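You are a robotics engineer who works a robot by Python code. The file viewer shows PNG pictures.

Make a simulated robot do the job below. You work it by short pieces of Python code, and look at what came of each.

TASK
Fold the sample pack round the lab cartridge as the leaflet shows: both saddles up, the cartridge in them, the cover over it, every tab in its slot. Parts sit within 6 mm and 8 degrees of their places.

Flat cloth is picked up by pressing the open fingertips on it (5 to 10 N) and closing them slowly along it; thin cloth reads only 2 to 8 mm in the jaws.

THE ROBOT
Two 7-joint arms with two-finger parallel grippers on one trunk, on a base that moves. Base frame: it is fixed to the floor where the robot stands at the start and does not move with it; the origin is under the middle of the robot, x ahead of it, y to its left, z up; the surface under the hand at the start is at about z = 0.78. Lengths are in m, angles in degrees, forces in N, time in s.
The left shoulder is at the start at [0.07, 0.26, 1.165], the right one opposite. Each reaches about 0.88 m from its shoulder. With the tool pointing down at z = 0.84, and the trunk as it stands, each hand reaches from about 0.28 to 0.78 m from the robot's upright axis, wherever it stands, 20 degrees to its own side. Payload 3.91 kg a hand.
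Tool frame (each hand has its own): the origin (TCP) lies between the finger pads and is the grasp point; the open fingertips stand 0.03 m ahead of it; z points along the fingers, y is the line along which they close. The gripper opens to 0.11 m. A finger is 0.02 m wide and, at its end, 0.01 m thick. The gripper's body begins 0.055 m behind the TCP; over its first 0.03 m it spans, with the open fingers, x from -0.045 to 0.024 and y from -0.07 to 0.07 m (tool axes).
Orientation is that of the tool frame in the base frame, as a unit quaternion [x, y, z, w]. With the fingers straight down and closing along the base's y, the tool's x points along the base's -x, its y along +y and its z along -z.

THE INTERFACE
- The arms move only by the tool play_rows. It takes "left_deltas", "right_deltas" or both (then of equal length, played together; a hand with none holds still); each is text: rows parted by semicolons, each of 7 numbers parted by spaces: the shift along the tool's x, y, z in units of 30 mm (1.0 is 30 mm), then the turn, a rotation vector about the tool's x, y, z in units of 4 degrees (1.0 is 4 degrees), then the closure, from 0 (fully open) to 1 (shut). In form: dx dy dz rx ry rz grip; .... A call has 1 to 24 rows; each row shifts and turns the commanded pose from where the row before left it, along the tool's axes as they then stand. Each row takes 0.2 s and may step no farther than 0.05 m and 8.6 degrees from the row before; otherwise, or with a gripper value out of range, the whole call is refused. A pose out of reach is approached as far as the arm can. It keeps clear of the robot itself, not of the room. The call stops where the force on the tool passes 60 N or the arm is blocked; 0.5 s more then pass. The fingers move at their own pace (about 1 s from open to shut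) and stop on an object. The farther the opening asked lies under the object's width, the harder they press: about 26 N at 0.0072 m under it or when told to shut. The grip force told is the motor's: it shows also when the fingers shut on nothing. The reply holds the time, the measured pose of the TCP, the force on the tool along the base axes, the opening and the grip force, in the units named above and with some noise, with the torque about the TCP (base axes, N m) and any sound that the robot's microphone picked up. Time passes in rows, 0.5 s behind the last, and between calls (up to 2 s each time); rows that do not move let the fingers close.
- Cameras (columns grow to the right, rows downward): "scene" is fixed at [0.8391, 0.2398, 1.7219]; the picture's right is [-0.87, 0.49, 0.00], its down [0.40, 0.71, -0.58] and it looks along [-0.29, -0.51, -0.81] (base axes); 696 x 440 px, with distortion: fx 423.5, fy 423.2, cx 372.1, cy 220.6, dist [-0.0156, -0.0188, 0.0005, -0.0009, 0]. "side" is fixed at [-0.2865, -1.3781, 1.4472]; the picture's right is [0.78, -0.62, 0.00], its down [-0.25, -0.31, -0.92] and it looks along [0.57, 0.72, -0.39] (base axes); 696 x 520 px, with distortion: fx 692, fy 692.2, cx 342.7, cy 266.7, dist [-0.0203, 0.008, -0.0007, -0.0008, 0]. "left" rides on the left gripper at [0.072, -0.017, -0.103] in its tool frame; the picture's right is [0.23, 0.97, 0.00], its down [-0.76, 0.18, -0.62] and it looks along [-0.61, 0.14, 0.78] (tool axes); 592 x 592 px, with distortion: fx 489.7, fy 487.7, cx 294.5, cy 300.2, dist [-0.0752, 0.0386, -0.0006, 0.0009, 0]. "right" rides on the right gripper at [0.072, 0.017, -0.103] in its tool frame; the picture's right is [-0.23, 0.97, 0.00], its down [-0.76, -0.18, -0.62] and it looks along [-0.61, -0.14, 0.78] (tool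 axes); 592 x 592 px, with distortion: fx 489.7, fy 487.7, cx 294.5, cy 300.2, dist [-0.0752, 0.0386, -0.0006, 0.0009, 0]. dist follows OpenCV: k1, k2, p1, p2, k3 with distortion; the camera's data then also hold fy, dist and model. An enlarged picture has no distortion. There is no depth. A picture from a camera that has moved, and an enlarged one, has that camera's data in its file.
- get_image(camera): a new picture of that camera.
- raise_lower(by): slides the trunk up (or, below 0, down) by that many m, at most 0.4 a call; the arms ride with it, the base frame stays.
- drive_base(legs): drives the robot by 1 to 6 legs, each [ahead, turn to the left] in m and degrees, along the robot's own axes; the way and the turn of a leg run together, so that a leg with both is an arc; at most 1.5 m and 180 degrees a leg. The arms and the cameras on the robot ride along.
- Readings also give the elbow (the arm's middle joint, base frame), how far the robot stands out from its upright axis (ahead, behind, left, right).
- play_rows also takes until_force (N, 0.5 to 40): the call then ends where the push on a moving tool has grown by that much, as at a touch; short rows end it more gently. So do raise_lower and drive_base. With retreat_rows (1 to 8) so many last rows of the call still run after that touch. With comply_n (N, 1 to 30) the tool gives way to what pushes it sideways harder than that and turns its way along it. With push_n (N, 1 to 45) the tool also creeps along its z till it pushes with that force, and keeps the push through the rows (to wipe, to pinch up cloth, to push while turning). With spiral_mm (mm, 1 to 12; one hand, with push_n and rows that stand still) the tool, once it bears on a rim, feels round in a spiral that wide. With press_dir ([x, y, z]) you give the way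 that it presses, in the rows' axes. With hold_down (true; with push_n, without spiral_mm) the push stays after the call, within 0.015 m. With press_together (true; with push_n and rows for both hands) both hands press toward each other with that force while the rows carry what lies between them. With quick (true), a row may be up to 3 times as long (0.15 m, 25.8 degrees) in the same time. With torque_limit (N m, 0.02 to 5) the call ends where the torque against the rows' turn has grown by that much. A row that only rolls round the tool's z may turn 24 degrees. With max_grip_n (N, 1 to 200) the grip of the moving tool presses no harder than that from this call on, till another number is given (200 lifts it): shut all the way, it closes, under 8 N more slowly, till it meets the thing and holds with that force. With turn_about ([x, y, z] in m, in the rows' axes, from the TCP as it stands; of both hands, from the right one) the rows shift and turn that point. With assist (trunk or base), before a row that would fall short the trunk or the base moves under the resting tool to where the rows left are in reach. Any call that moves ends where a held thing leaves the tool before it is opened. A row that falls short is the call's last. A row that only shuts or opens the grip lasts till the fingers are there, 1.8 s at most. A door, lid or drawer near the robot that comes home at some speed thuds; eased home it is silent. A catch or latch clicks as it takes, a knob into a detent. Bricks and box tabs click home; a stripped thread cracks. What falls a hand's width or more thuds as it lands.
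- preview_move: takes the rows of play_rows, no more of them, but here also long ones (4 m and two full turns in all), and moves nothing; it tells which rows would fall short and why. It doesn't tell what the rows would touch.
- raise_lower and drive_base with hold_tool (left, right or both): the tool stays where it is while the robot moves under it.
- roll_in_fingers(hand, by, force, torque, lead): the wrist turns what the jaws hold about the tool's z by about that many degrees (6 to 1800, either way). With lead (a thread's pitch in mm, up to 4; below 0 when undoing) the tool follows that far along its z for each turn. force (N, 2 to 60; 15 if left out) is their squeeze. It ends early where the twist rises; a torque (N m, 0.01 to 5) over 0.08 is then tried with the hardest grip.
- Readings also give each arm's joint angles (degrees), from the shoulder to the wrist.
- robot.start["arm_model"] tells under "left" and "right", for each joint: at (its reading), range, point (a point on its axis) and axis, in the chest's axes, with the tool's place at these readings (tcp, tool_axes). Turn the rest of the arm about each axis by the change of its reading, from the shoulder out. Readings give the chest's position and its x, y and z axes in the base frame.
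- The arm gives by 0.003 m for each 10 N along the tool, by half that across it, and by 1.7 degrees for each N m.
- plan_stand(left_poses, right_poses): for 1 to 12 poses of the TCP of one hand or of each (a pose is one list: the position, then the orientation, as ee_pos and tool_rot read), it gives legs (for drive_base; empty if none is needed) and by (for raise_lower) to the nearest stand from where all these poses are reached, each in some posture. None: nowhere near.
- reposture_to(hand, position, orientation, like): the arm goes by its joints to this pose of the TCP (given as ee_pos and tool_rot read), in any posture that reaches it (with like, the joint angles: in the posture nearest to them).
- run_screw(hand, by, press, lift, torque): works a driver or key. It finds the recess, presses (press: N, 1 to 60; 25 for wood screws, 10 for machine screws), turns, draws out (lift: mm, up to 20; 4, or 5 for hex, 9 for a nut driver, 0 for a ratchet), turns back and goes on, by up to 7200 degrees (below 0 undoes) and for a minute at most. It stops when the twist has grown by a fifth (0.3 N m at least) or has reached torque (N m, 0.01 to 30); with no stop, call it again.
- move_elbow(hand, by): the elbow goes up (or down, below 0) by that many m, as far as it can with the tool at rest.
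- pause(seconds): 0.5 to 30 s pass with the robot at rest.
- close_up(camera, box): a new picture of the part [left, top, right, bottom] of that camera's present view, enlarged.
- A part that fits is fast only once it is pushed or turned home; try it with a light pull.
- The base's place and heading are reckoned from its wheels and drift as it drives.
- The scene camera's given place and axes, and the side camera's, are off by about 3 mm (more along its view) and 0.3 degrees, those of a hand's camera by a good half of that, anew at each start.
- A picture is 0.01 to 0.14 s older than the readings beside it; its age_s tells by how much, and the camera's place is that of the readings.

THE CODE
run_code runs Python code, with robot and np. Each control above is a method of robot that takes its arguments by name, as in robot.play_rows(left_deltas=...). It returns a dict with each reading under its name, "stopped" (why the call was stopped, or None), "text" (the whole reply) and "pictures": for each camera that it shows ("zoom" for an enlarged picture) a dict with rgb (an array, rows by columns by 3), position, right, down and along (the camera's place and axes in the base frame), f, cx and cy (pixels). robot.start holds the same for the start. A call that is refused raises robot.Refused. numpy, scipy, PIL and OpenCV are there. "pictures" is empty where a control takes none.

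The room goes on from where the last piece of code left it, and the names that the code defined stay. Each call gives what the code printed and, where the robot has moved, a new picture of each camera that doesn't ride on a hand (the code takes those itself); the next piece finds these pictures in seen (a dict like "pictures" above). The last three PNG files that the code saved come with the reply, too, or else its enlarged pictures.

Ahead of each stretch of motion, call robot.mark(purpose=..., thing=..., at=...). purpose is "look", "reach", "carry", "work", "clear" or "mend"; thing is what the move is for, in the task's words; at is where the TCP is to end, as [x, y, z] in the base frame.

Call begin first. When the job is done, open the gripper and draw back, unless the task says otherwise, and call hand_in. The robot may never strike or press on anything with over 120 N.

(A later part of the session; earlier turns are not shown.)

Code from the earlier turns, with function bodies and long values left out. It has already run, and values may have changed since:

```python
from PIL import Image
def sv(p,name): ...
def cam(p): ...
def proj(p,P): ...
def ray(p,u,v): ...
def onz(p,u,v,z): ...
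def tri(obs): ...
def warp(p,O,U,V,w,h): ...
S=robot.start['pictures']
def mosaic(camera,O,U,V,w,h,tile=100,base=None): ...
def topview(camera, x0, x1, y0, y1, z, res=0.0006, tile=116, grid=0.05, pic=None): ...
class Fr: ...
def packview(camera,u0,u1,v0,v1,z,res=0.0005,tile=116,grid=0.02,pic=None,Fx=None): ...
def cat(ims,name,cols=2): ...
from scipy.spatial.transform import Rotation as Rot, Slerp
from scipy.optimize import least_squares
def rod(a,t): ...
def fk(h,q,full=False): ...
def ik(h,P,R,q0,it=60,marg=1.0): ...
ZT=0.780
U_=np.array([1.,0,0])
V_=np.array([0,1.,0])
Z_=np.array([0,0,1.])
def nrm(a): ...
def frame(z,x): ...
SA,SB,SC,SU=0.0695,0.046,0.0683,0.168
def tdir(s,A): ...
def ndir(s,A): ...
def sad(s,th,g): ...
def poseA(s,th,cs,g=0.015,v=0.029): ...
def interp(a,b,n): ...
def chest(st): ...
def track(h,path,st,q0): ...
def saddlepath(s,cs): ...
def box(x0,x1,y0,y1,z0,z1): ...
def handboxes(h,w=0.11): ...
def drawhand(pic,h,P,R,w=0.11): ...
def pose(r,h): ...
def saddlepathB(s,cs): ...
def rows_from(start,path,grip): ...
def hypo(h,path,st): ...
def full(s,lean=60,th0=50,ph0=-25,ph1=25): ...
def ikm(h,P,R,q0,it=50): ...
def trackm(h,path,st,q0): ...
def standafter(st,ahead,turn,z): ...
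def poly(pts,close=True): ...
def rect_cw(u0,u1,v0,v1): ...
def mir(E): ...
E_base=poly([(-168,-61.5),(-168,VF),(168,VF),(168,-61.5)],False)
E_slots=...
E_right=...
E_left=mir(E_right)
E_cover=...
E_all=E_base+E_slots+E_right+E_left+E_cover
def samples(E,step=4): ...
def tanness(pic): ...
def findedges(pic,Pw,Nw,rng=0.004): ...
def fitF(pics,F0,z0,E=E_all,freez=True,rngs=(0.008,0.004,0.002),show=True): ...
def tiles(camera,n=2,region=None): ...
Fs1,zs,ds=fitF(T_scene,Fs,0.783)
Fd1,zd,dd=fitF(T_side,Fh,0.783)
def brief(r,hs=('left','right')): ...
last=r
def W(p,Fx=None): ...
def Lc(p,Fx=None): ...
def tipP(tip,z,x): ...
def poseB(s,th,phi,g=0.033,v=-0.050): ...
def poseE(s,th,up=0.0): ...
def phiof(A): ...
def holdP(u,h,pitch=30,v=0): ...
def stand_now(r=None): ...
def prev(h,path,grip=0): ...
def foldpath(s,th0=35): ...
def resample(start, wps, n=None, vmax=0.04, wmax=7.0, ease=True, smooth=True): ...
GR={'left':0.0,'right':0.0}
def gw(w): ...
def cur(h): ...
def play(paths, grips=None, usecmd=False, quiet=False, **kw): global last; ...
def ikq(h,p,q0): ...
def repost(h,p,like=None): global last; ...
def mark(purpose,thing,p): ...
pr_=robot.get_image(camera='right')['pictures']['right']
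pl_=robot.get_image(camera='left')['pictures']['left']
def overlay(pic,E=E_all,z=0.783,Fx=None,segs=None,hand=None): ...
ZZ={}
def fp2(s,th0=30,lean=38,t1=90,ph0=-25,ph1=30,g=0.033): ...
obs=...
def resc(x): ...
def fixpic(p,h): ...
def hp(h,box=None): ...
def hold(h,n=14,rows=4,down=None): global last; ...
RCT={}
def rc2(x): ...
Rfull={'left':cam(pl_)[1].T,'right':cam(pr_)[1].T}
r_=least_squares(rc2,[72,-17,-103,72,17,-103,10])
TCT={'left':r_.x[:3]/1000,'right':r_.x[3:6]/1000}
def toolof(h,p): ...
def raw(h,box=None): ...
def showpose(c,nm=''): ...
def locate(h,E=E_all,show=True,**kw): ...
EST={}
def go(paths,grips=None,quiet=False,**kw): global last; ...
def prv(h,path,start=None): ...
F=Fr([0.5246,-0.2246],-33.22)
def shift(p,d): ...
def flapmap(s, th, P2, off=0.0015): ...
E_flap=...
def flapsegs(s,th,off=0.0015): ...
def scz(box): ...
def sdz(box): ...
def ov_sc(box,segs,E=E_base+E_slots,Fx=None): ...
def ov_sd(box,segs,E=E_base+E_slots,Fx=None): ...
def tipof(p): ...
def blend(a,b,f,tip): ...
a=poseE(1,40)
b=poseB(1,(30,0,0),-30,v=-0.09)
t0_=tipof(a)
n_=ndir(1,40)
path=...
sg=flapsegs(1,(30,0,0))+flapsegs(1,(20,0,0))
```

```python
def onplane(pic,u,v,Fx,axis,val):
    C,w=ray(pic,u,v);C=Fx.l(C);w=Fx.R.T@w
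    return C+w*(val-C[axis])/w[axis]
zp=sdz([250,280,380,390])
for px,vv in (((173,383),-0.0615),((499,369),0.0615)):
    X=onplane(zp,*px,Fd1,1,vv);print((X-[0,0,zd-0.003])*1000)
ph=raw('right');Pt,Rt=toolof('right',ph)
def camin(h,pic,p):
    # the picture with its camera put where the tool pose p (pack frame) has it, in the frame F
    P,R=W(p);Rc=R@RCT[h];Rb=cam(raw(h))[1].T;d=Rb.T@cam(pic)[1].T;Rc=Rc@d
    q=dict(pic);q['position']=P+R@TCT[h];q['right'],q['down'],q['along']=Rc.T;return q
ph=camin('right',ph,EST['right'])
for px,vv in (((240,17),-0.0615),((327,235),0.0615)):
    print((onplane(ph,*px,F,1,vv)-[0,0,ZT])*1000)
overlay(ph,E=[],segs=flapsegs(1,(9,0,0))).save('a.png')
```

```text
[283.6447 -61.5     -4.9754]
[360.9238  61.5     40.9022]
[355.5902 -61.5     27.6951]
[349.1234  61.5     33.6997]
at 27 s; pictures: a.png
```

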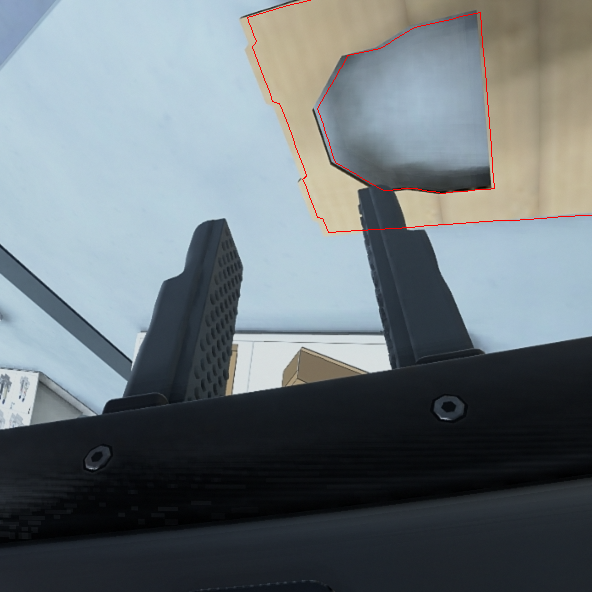

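```python
for px in ((173,383),(499,369)):
    X=onplane(zp,*px,Fd1,0,0.349);print((X-[0,0,zd-0.003])*1000)
def lowest(h,p,w):
    return [round(float(((p[0]+b@p[1].T)[:,2].min()-ZT)*1000)) for b in handboxes(h,w)]
def RB(s,A,phi):
    t=tdir(s,A);f=np.radians(phi);return frame(np.cos(f)*V_+np.sin(f)*t,-t*np.cos(f)+V_*np.sin(f))
def padpose(s,uvz,A,phi,w):
    # pose with the lower pad's tip centre at uvz (mm)
    R=RB(s,A,phi);tip=np.array([s*uvz[0],uvz[1],uvz[2]])/1000+ZT*Z_+ndir(s,A)*w/2
    return tip-0.03*R[:,2],R
TH0=(24,9,12)
def scoop(s):
    w=0.036
    return [padpose(s,(385,-58,55),45,-65,w),padpose(s,(364,-50,24),45,-65,w),padpose(s,(351,-45,15),45,-65,w),padpose(s,(340,-42,15),45,-65,w),padpose(s,(326,-42,27),45,-60,w),padpose(s,(312,-42,50),45,-52,w),shift(poseB(s,TH0,-45),ndir(s,45)*6)]
for p in scoop(1): print(lowest('right',p,0.036),((tipof(p)-ZT*Z_)*1000).round())
def foldB(s,th0=TH0,ph0=-45,ph1=30,g=0.033,n=8):
    # crease angles from th0 to just over the slots
    out=[]
    ks=[np.array(th0,float),np.array([50,18,24.]),np.array([72,36,48.]),np.array([85,58,76.]),np.array([90,78,102.])]
    As=[k.sum() for k in ks]
    for A in np.linspace(As[0],270,n+1)[1:]:
        th=[np.interp(A,As,[k[i] for k in ks]) for i in range(3)]
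        out.append(poseB(s,th,np.interp(A,[As[0],90,180,270],[ph0,-25,0,ph1]),g))
    return out
for p in foldB(1): print(lowest('right',p,0.004),((tipof(p)-ZT*Z_)*1000).round())
prv('right',scoop(1)+foldB(1)+[poseB(1,(90,90,90),30)])
```

```text
[349.     -60.1226  34.062 ]
[349.      62.6292  33.7768]
[68, 88, 124, 121, 139, 123, 77, 93, 45, 57] [372. -58.  68.]
[37, 57, 93, 90, 108, 92, 46, 62, 14, 26] [351. -50.  37.]
[28, 48, 84, 81, 99, 83, 37, 53, 5, 17] [338. -45.  28.]
[28, 48, 84, 81, 99, 83, 37, 53, 5, 17] [327. -42.  28.]
[36, 56, 94, 87, 104, 87, 49, 64, 16, 27] [313. -42.  40.]
[52, 71, 113, 100, 114, 96, 71, 84, 39, 48] [299. -42.  63.]
[61, 77, 123, 104, 116, 98, 85, 97, 53, 61] [284. -43.  77.]
[116, 127, 171, 142, 157, 102, 102, 113, 98, 108] [257. -42. 109.]
[128, 135, 181, 141, 151, 86, 119, 125, 121, 129] [217. -41. 130.]
[89, 97, 154, 109, 108, 62, 118, 118, 127, 130] [179. -40. 133.]
[56, 64, 117, 82, 74, 56, 109, 104, 122, 122] [145. -40. 123.]
[35, 44, 79, 65, 56, 75, 91, 86, 105, 105] [123. -40. 104.]
[21, 30, 47, 46, 41, 102, 65, 63, 77, 79] [111. -40.  81.]
[35, 43, 37, 56, 60, 136, 45, 49, 51, 58] [113. -41.  59.]
[66, 74, 48, 81, 98, 163, 34, 45, 34, 45] [123. -41.  43.]
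right right hand would fall short: row 1, 2, 3, 4, 5, 6, 7, 8 (row 1: the arm would meet the robot's body; short by 0.068 m and 37.0 degrees; another posture of the arm reaches the last pose; with assist the robot looks for a place from which the rows are in reach)
at 27 s; pictures: scene, side
```

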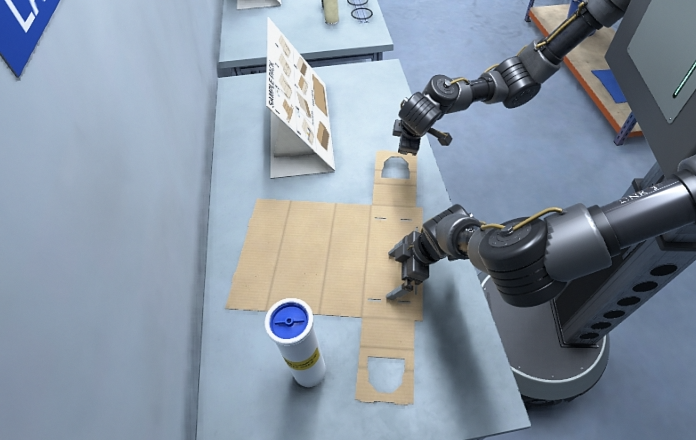

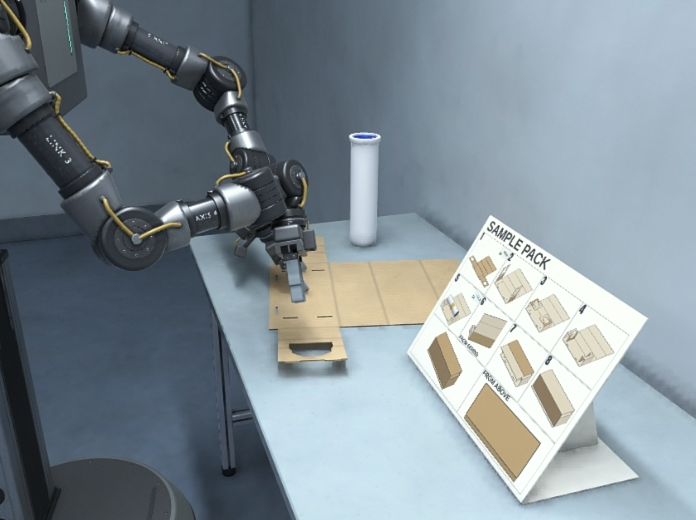

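```python
st=stand_now()
print(trackm('right',scoop(1)+foldB(1),st,[0,30,-40,80,0,0,60]).round(0))
s0=scoop(1)
for nm,via in [('pitch20',tipP([330,-45,120],[0.25,0.45,-0.85],[-0.1,-0.9,-0.4])),('pitch40',tipP([330,-60,110],[0.1,0.65,-0.75],[-0.2,-0.75,-0.65])),('pitch40b',tipP([350,-70,100],[0.0,0.7,-0.7],[-0.4,-0.65,-0.65])),('pitch50',tipP([340,-70,100],[0.0,0.8,-0.6],[-0.5,-0.5,-0.7]))]:
    print(nm);prv('right',[via]+s0+foldB(1)+[poseB(1,(90,90,90),30)])
```

```text
[[  18.   52.  -48.   86.  -29.    5.  103.    0.   55.    5.]
 [  19.   47.  -51.   80.  -27.    5.  100.    0.   52.    2.]
 [  21.   45.  -53.   78.  -26.    5.  100.    0.   50.    2.]
 [  21.   44.  -53.   78.  -26.    4.  100.    0.   49.    2.]
 [  16.   43.  -50.   84.  -21.   -2.   99.    0.   48.    2.]
 [  11.   42.  -48.   92.  -11.  -10.   97.    0.   47.    2.]
 [   9.   41.  -51.   96.    1.  -15.   93.    0.   46.    2.]
 [  10.   31.  -62.  105.   38.  -42.   46.    0.   36.    2.]
 [   3.   10.  -57.   97.   62.  -29.   -8.    0.   15.    2.]
 [   4.    0.  -59.   82.   69.  -12.  -33.    0.    5.    2.]
 [   6.   -4.  -62.   67.   69.    0.  -51.    0.    1.    2.]
 [   7.   -3.  -65.   60.   65.    5.  -72.    0.    2.    2.]
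 [  10.    3.  -71.   64.   59.   -3.  -97.    0.    8.    2.]
 [  14.    7.  -78.   71.   57.  -22. -121.    0.   12.    2.]
 [  27.    6. -100.   70.   65.  -54. -136.    0.   11.    2.]]
pitch20
right right hand would fall short: row 10 (row 10: the arm would meet the robot's body; short by 0.05 m and 31.0 degrees; another posture of the arm reaches the last pose; with assist the robot looks for a place from which the rows are in reach)
pitch40
right every row is in reach
pitch40b
right every row is in reach
pitch50
right every row is in reach
at 27 s; pictures: scene, side
```

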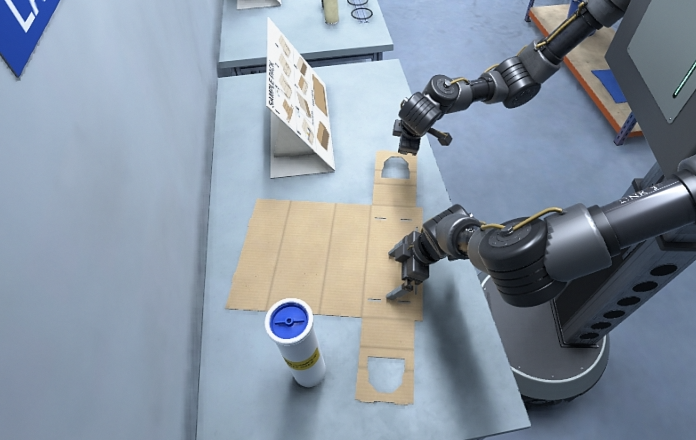

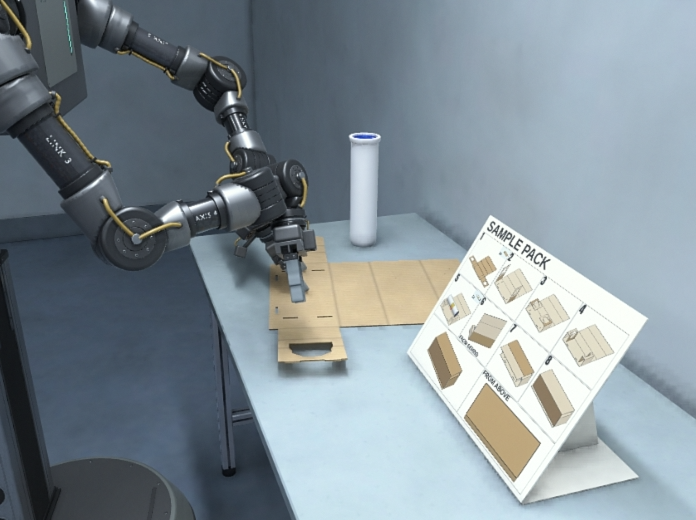

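```python
via=tipP([350,-65,100],[0.0,0.7,-0.7],[-0.4,-0.65,-0.65])
path=resample(EST['right'],[via,s0[0],s0[1]],wmax=7.2);print(len(path))
if prv('right',path):
    mark('reach','right saddle flap',s0[3])
    go({'right':path},{'right':gw(0.036)})
    prv('right',s0[2:]+foldB(1)+[poseB(1,(90,90,90),30)])
    ph=camin('right',raw('right'),EST['right'])
    cat([overlay(ph,E=E_base+E_slots,segs=flapsegs(1,(9.8,0,0))),sdz([250,280,400,400])],'a.png')
```

```text
17
right every row is in reach
t 30.4 stopped None
  left tip [-55.7   1.2   7.7] z [ 0.002  0.508 -0.861] x [-0.002 -0.861 -0.508] f [ 1.1  0.2 13.1] tq [ 0.08  0.1  -0.07] w 0.1097 gf 0.0 q [  63.   15. -120.   76.  -28.  -42.  139.]
  right tip [350.6 -49.3  36. ] z [-0.643  0.424 -0.638] x [-0.303 -0.906 -0.296] f [ 0.4 -0.7  0. ] tq [-0.01  0.04 -0.01] w 0.036 gf 0.1 q [ 24.  49. -61.  80. -20.   7. 105.]
   ["right joints allow a turn about the tool's z of: [120.0, -310.0]"]
   err right [-0.6  0.7 -0.9] [-0.05  0.33 -0.18]
right every row is in reach
at 30 s; pictures: scene, side, a.png
```

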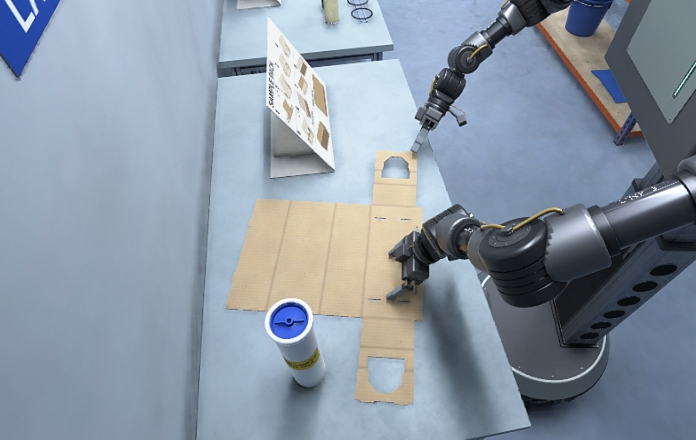

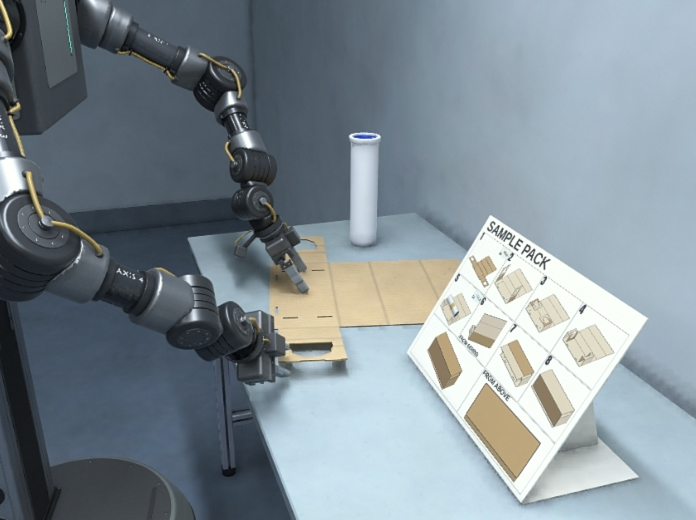

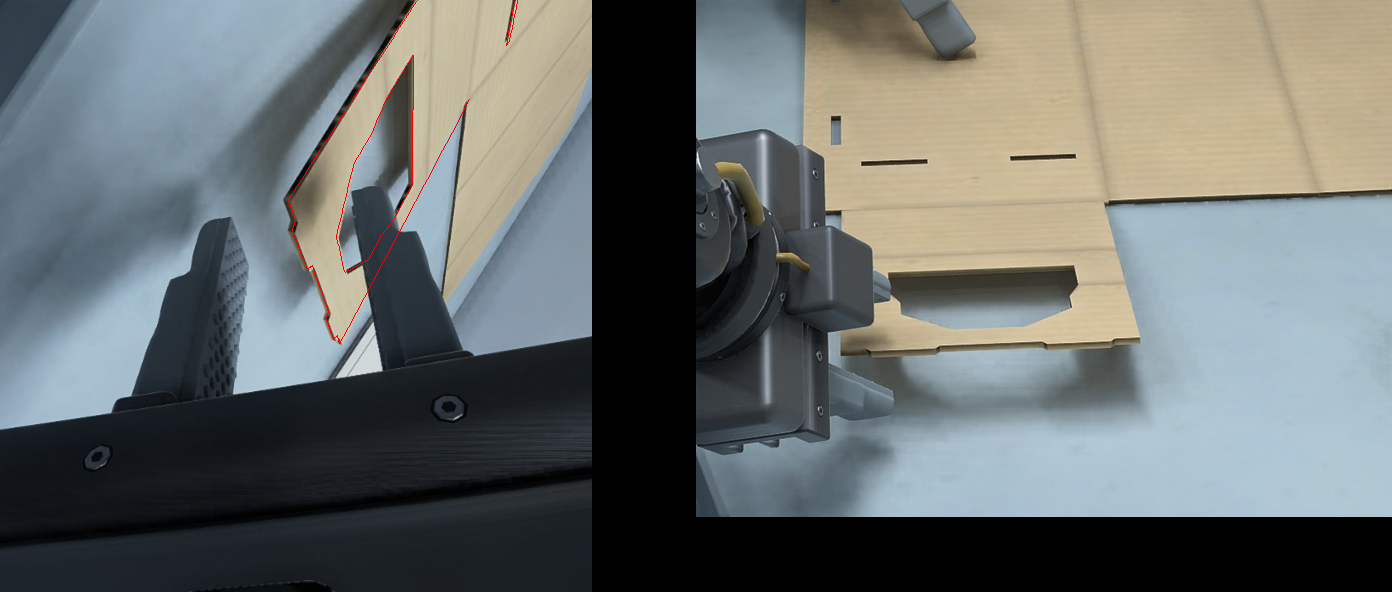

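```python
def scoop2(s):
    w=0.036
    return [padpose(s,(351,-45,17),45,-65,w),padpose(s,(338,-42,17),45,-65,w),padpose(s,(326,-42,28),45,-60,w),padpose(s,(312,-42,50),45,-52,w),poseB(s,TH0,-45)]
path=resample(EST['right'],scoop2(1),vmax=0.013,wmax=5);print(len(path))
n=len(path);g=[gw(0.036)]*(n-4)+[gw(0.03),gw(0.022),gw(0.014),gw(0.012)]
mark('work','right saddle flap',path[-1])
go({'right':path},{'right':g})
ph=camin('right',raw('right'),EST['right'])
cat([overlay(ph,E=E_base+E_slots,segs=flapsegs(1,TH0)),ov_sd([250,270,400,390],flapsegs(1,TH0)),ov_sc([330,110,460,240],flapsegs(1,TH0))],'a.png')
```

```text
9
t 32.6 stopped None
  left tip [-55.7   1.2   7.7] z [ 0.002  0.508 -0.861] x [-0.002 -0.861 -0.508] f [ 0.1 -0.4 13.9] tq [ 0.08  0.02 -0.09] w 0.1097 gf 0.0 q [  63.   15. -120.   76.  -28.  -42.  139.]
  right tip [287.9 -42.4  72.4] z [-0.501  0.705 -0.502] x [-0.502 -0.709 -0.495] f [-0.3 -1.2 -0.2] tq [-0.02 -0.01  0.01] w 0.012 gf 0.2 q [ 12.  43. -58.  95.   5. -14.  96.]
   ["right joints allow a turn about the tool's z of: [120.0, -300.0]"]
   err right [-0.5  0.6 -0.7] [-0.28  0.15 -0.04]
at 33 s; pictures: scene, side, a.png
```

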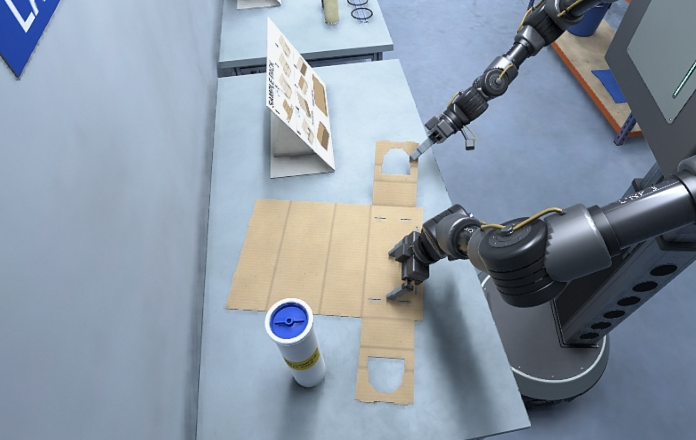

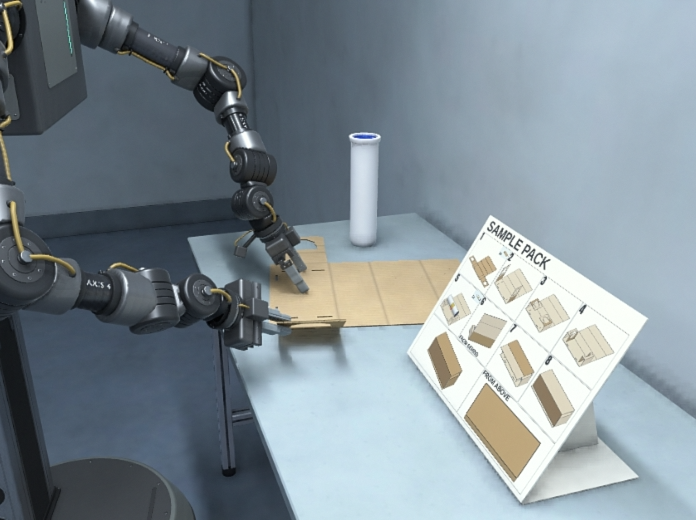

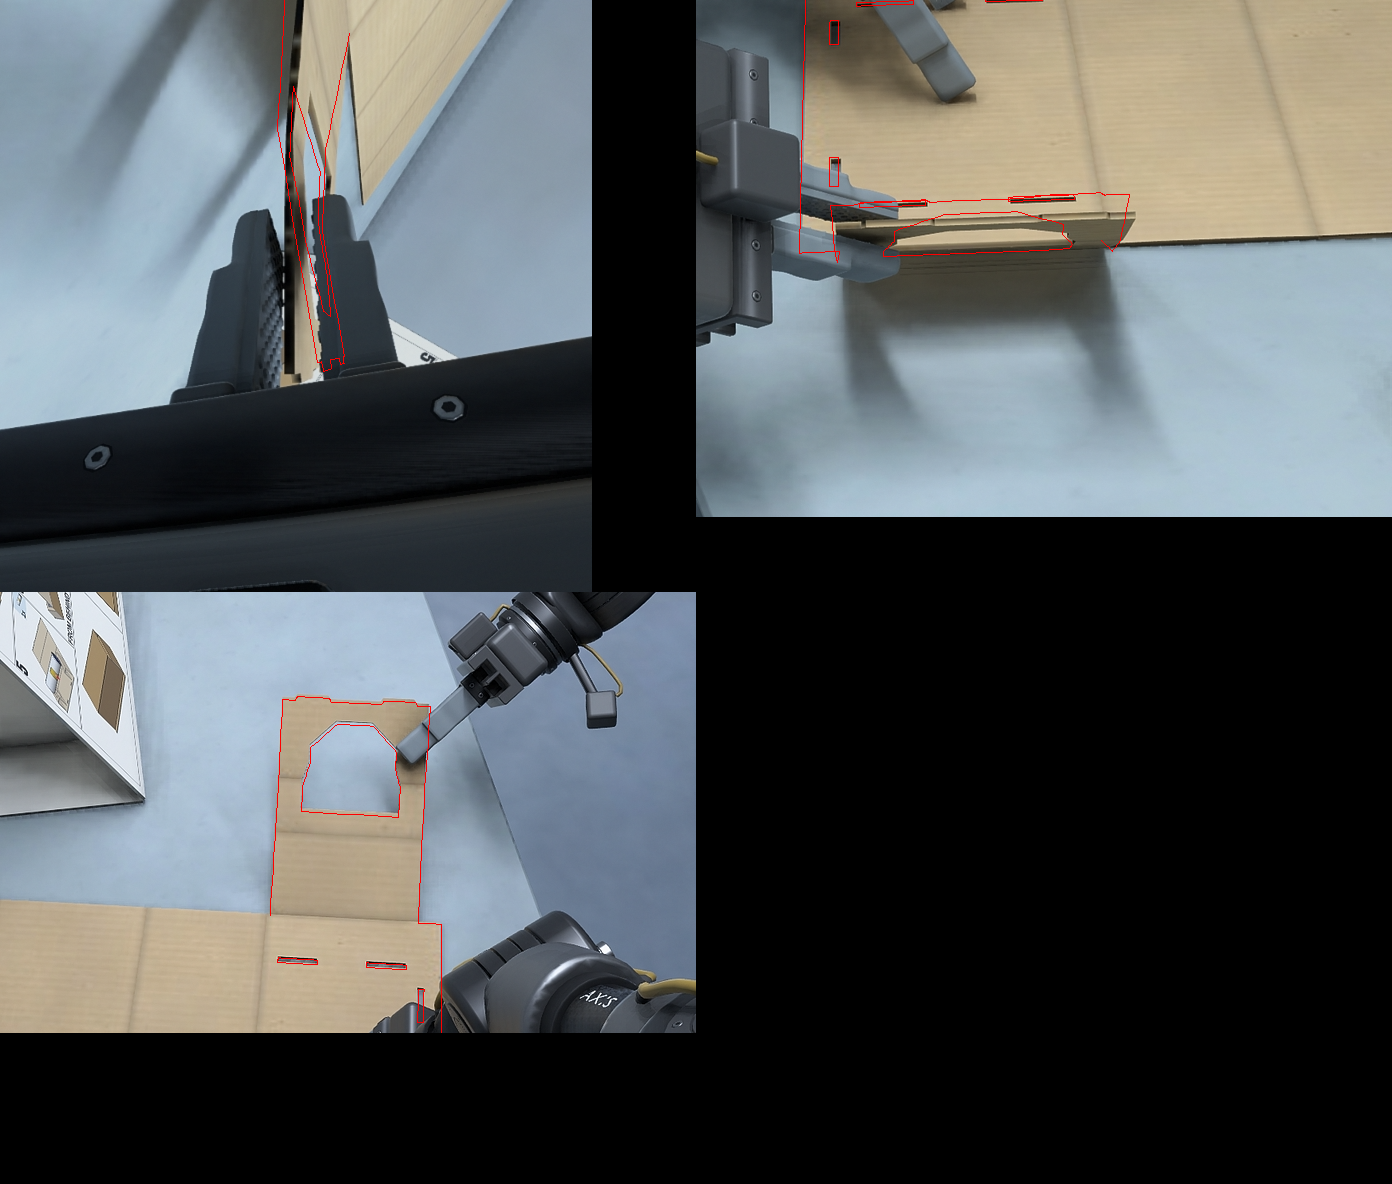

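```python
pz=camin('right',raw('right',[100,0,500,400]),EST['right'])
def edgeseg(s,th,v=-61.5):
    E=poly([(168,v),(237.5,v),(283.5,v),(351.6,v)],False)
    return [tuple(flapmap(s,th,[a/1000,b/1000],o)) for a,b in E for o in (0.0015,-0.0015)]
ims=[overlay(pz,E=[],segs=edgeseg(1,th)+edgeseg(1,th,61.5)) for th in [(27,4,2),(26,5,6),(28,3,0)]]+[pz]
cat(ims,'a.png')
```

```text
at 33 s; pictures: a.png
```

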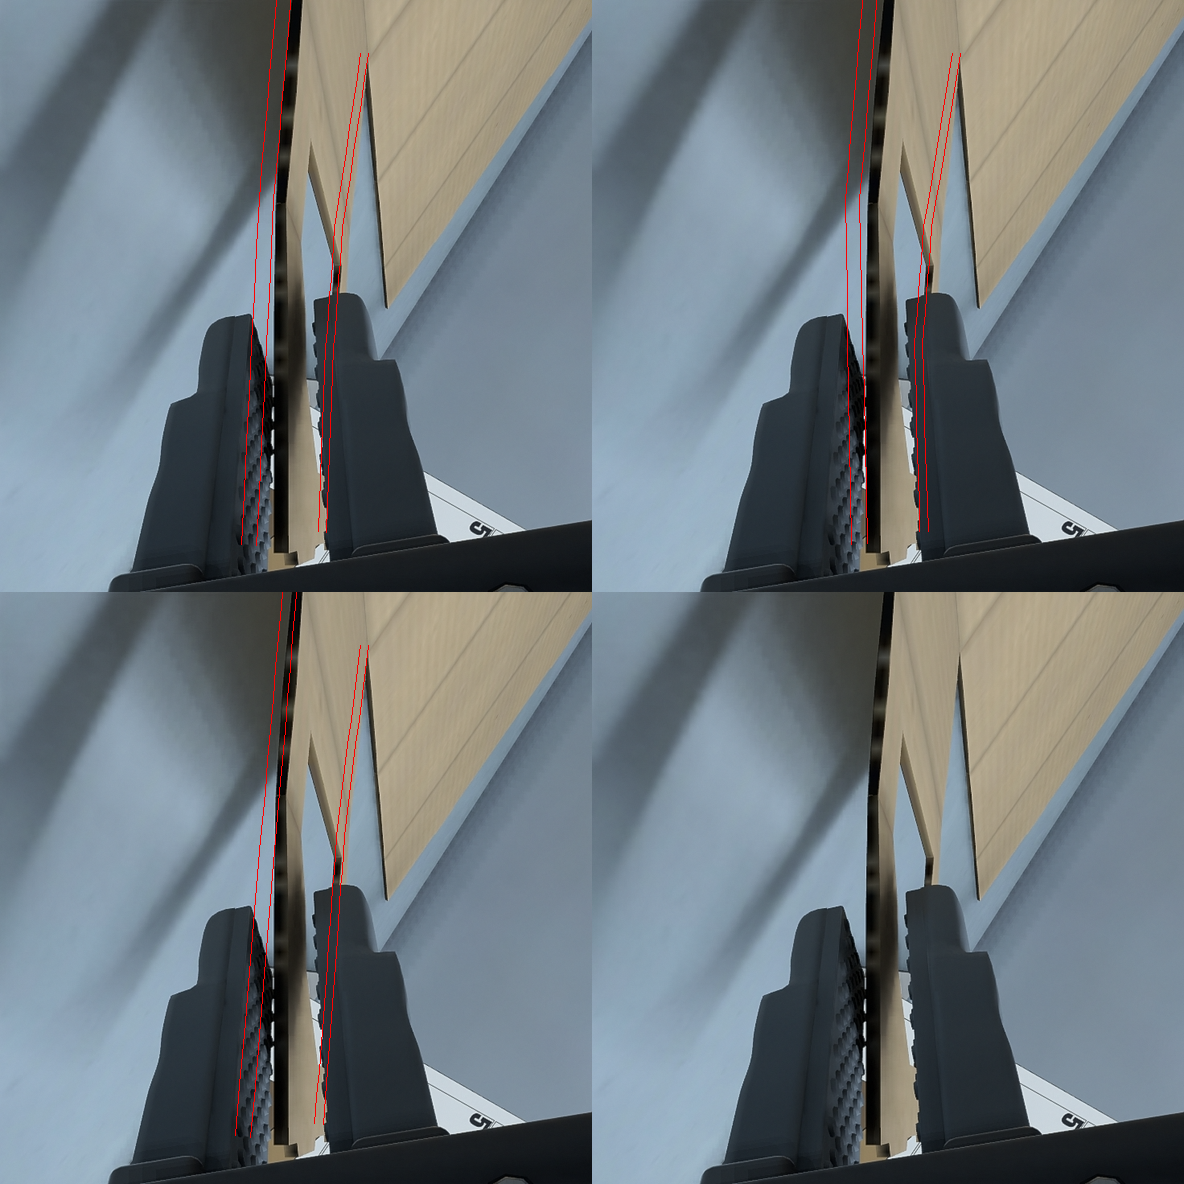

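```python
KS=[(24,9,12),(50,18,24),(76,32,46),(96,44,76),(105,54,108),(97,68,104),(90.6,78,101.4)]
def foldkeys(s,ks,ph0=-45,ph1=30,g=0.033,sub=4):
    out=[];A0=sum(ks[0])
    for a,b in zip(ks[:-1],ks[1:]):
        for k in range(1,sub+1):
            th=np.array(a,float)+(np.array(b)-a)*k/sub;A=th.sum()
            out.append(poseB(s,th,np.interp(A,[A0,100,180,262],[ph0,-25,0,ph1]),g))
    return out
fk_=foldkeys(1,KS)
print(np.min([lowest('right',p,0.004) for p in fk_],0))
ok=prv('right',fk_[1::2]+[poseB(1,(90,90,90),30)])
path=resample(EST['right'],fk_,vmax=0.014,wmax=7.3);print(len(path))
```

```text
[23 32 42 48 44 58 33 44 33 44]
right every row is in reach
36
at 33 s; pictures: scene, side
```

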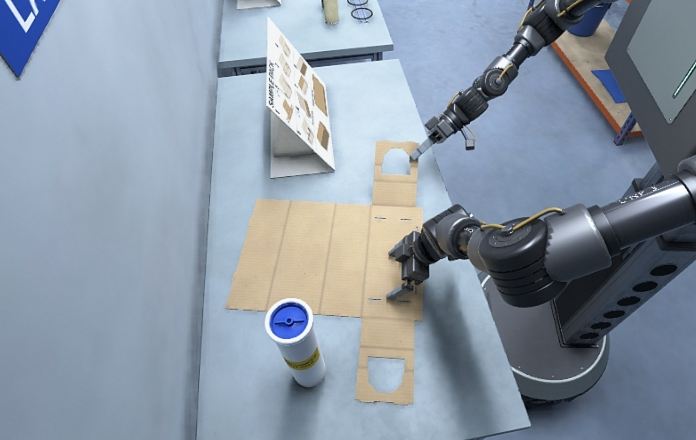

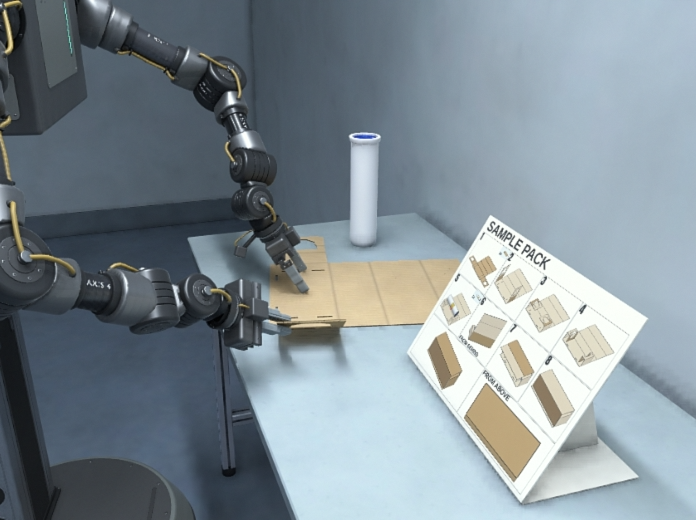

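```python
mark('work','right saddle',fk_[-1])
p1=resample(EST['right'],fk_[:8],vmax=0.014,wmax=7.3);print(len(p1))
go({'right':[EST['right']]*2+p1},{'right':1.0},max_grip_n=8)
ph=camin('right',raw('right'),EST['right'])
cat([overlay(ph,E=E_base+E_slots,segs=flapsegs(1,KS[2])),ov_sd([250,250,400,370],flapsegs(1,KS[2],-0.0015)),ov_sc([330,130,460,250],flapsegs(1,KS[2],-0.0015))],'a.png')
```

```text
18
t 37.8 stopped None
  left tip [-55.1   1.3   7.7] z [ 0.003  0.51  -0.86 ] x [ 0.   -0.86 -0.51] f [ 1.4  0.9 13.9] tq [0.1 0.1 0. ] w 0.1097 gf 0.1 q [  63.   15. -120.   76.  -28.  -42.  139.]
  right tip [142.6 -37.5 128.9] z [ 0.132  0.989 -0.064] x [ 0.889 -0.147 -0.433] f [ 0.5 -0.3  5.1] tq [ 0.02 -0.14 -0.14] w 0.0023 gf 7.9 q [  7.  -4. -65.  68.  73.  -4. -48.]
   ["right joints allow a turn about the tool's z of: [60.0, -130.0]"]
   err right [0.3 2.6 2.4] [-0.11 -0.01 -0.3 ]
at 38 s; pictures: scene, side, a.png
```

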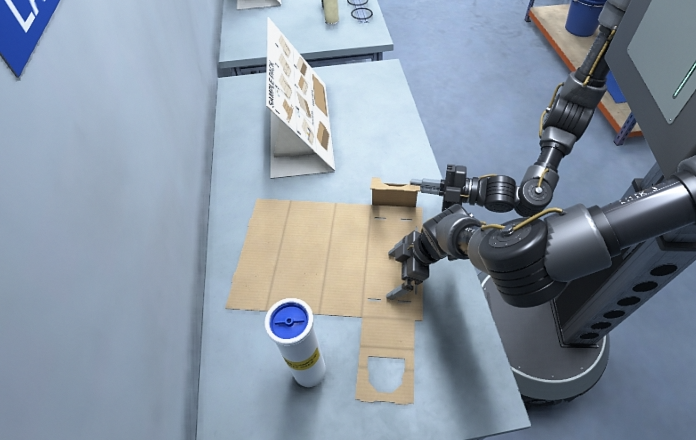

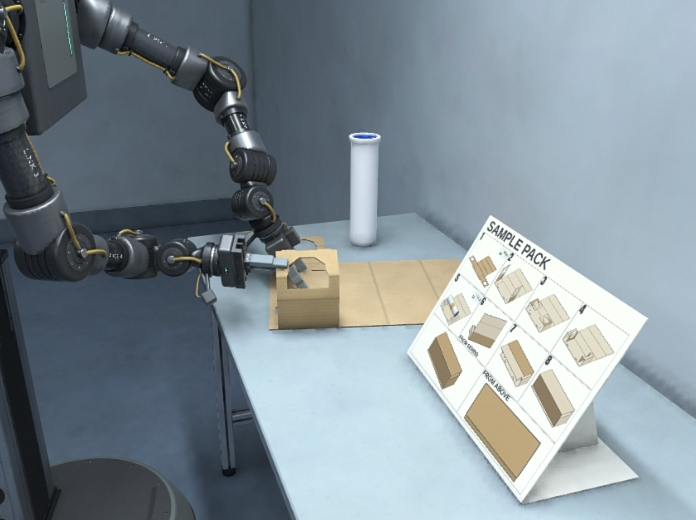

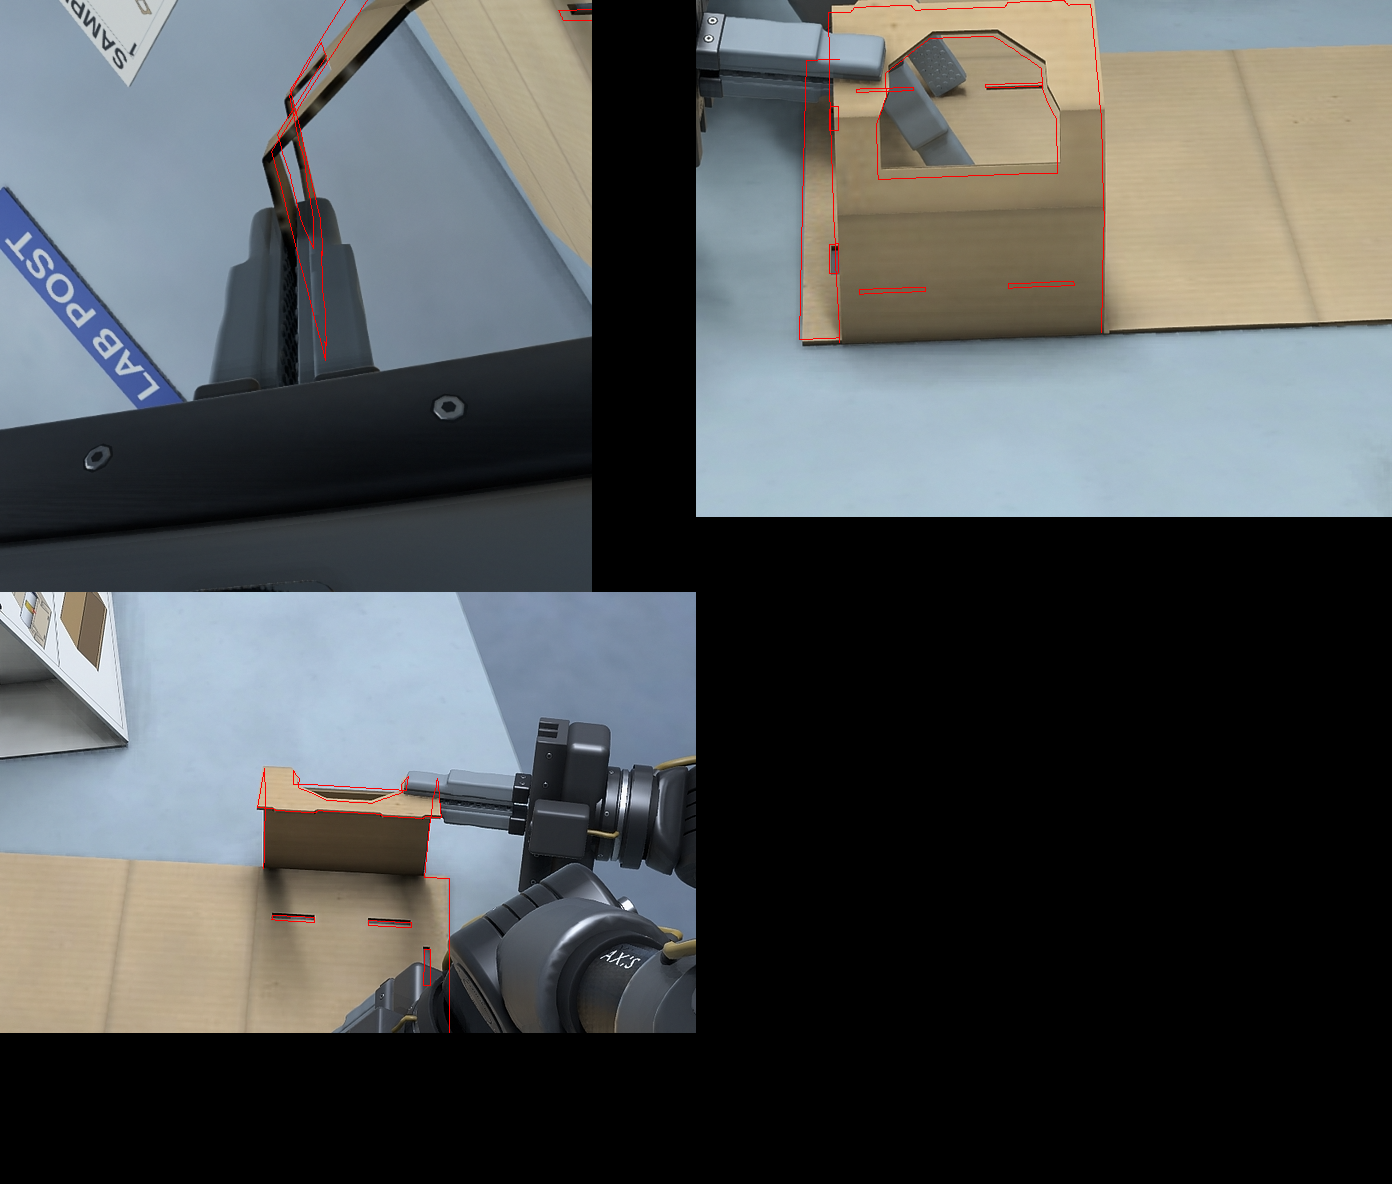

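```python
p2=resample(EST['right'],fk_[8:],vmax=0.012,wmax=7.3);print(len(p2))
if prv('right',p2):
    go({'right':p2})
    ph=camin('right',raw('right'),EST['right'])
    cat([overlay(ph,E=E_base+E_slots,segs=flapsegs(1,KS[-1],-0.0015)),ph,ov_sc([355,175,435,235],flapsegs(1,KS[-1],-0.0015)),scz([355,175,435,235])],'a.png')
```

```text
20
right every row is in reach
t 42.2 stopped None
  left tip [-55.1   1.3   7.7] z [ 0.004  0.512 -0.859] x [ 0.    -0.859 -0.512] f [ 0.7  0.6 14.9] tq [0.12 0.11 0.02] w 0.1097 gf 0.0 q [  63.   15. -120.   76.  -28.  -42.  139.]
  right tip [121.1 -41.2  44.1] z [-0.006  0.869 -0.495] x [0.008 0.495 0.869] f [-0.3 -4.1  1. ] tq [ 0.13  0.   -0.01] w 0.0028 gf 7.1 q [  22.    5.  -89.   71.   64.  -46. -144.]
   ["right joints allow a turn about the tool's z of: [150.0, -190.0]"]
   err right [-0.9  0.1  1.8] [0.34 0.59 0.09]
at 42 s; pictures: scene, side, a.png
```

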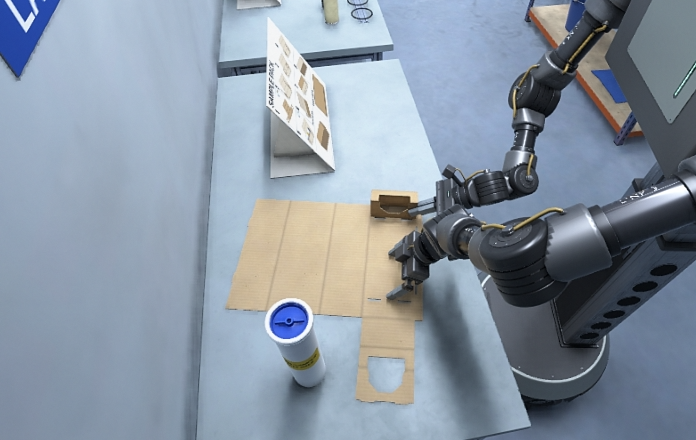

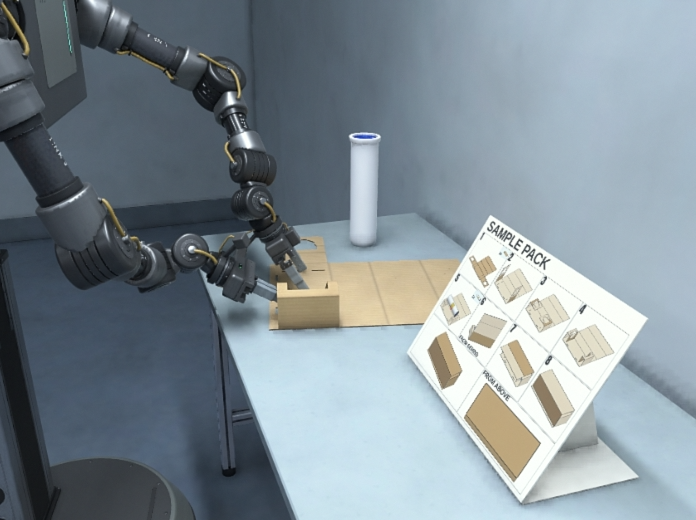

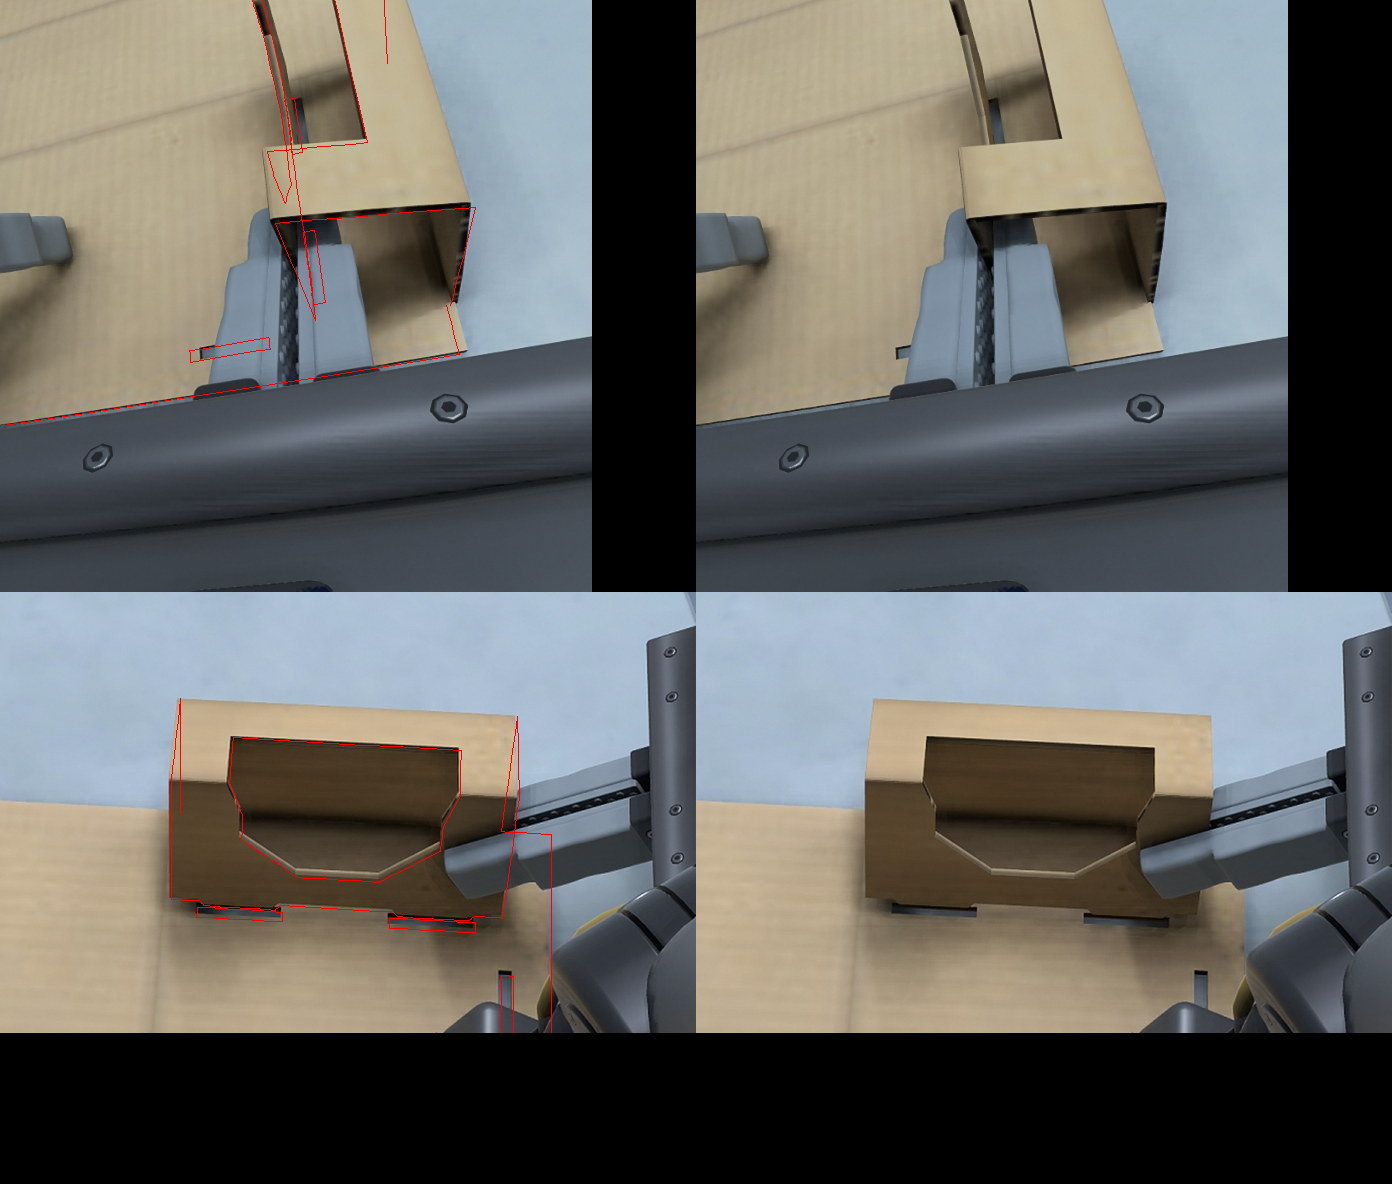

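```python
def scfit(E,F0_=None,show=True,region=(215,145,435,415)):
    T=tiles('scene',(2,3),region);Fx,z,d=fitF(T,F0_ or Fs1,zs,E=E,freez=False,rngs=(0.005,0.003,0.002),show=show);return Fx
Fs2=scfit(E_base+E_slots+E_left+E_cover)
print('base shift at right slots',(Fs1.l(Fs2.w([0.122,0,0]))-[0.122,0,0])*1000)
def carry(Fx,Fa,Fb):
    # move frame Fx as Fa moved to Fb
    return Fr(Fx.w(Fa.l(Fb.o))[:2],Fx.ang+Fb.ang-Fa.ang)
pz=camin('right',raw('right',[170,60,490,380]),EST['right'])
Fx,z,d=fitF([ph],F,0.783,E=E_base+E_slots,freez=False,rngs=(0.004,0.002));print((F.l(Fx.w([0.122,0,0]))-[0.122,0,0])*1000)
Fx2=carry(F,Fs1,Fs2)
cat([overlay(pz,E=E_base+E_slots,Fx=Fx2),overlay(pz,E=E_base+E_slots,Fx=Fx),ov_sc([365,195,425,230],flapsegs(1,KS[-1],-0.0015),Fx=Fs2)],'a.png')
```

```text
fit [  0.5203  -0.2238 -33.2943   0.7816] n 498 mad 0.07 shift in F0 [2.3 0.7] dang 0.21
base shift at right slots [2.2892 1.101  0.    ]
fit [  0.5234  -0.2277 -32.992    0.783 ] n 48 mad 0.05 shift in F0 [3.3 0.7] dang 0.23
[3.2746 1.1767 0.    ]
at 42 s; pictures: a.png
```

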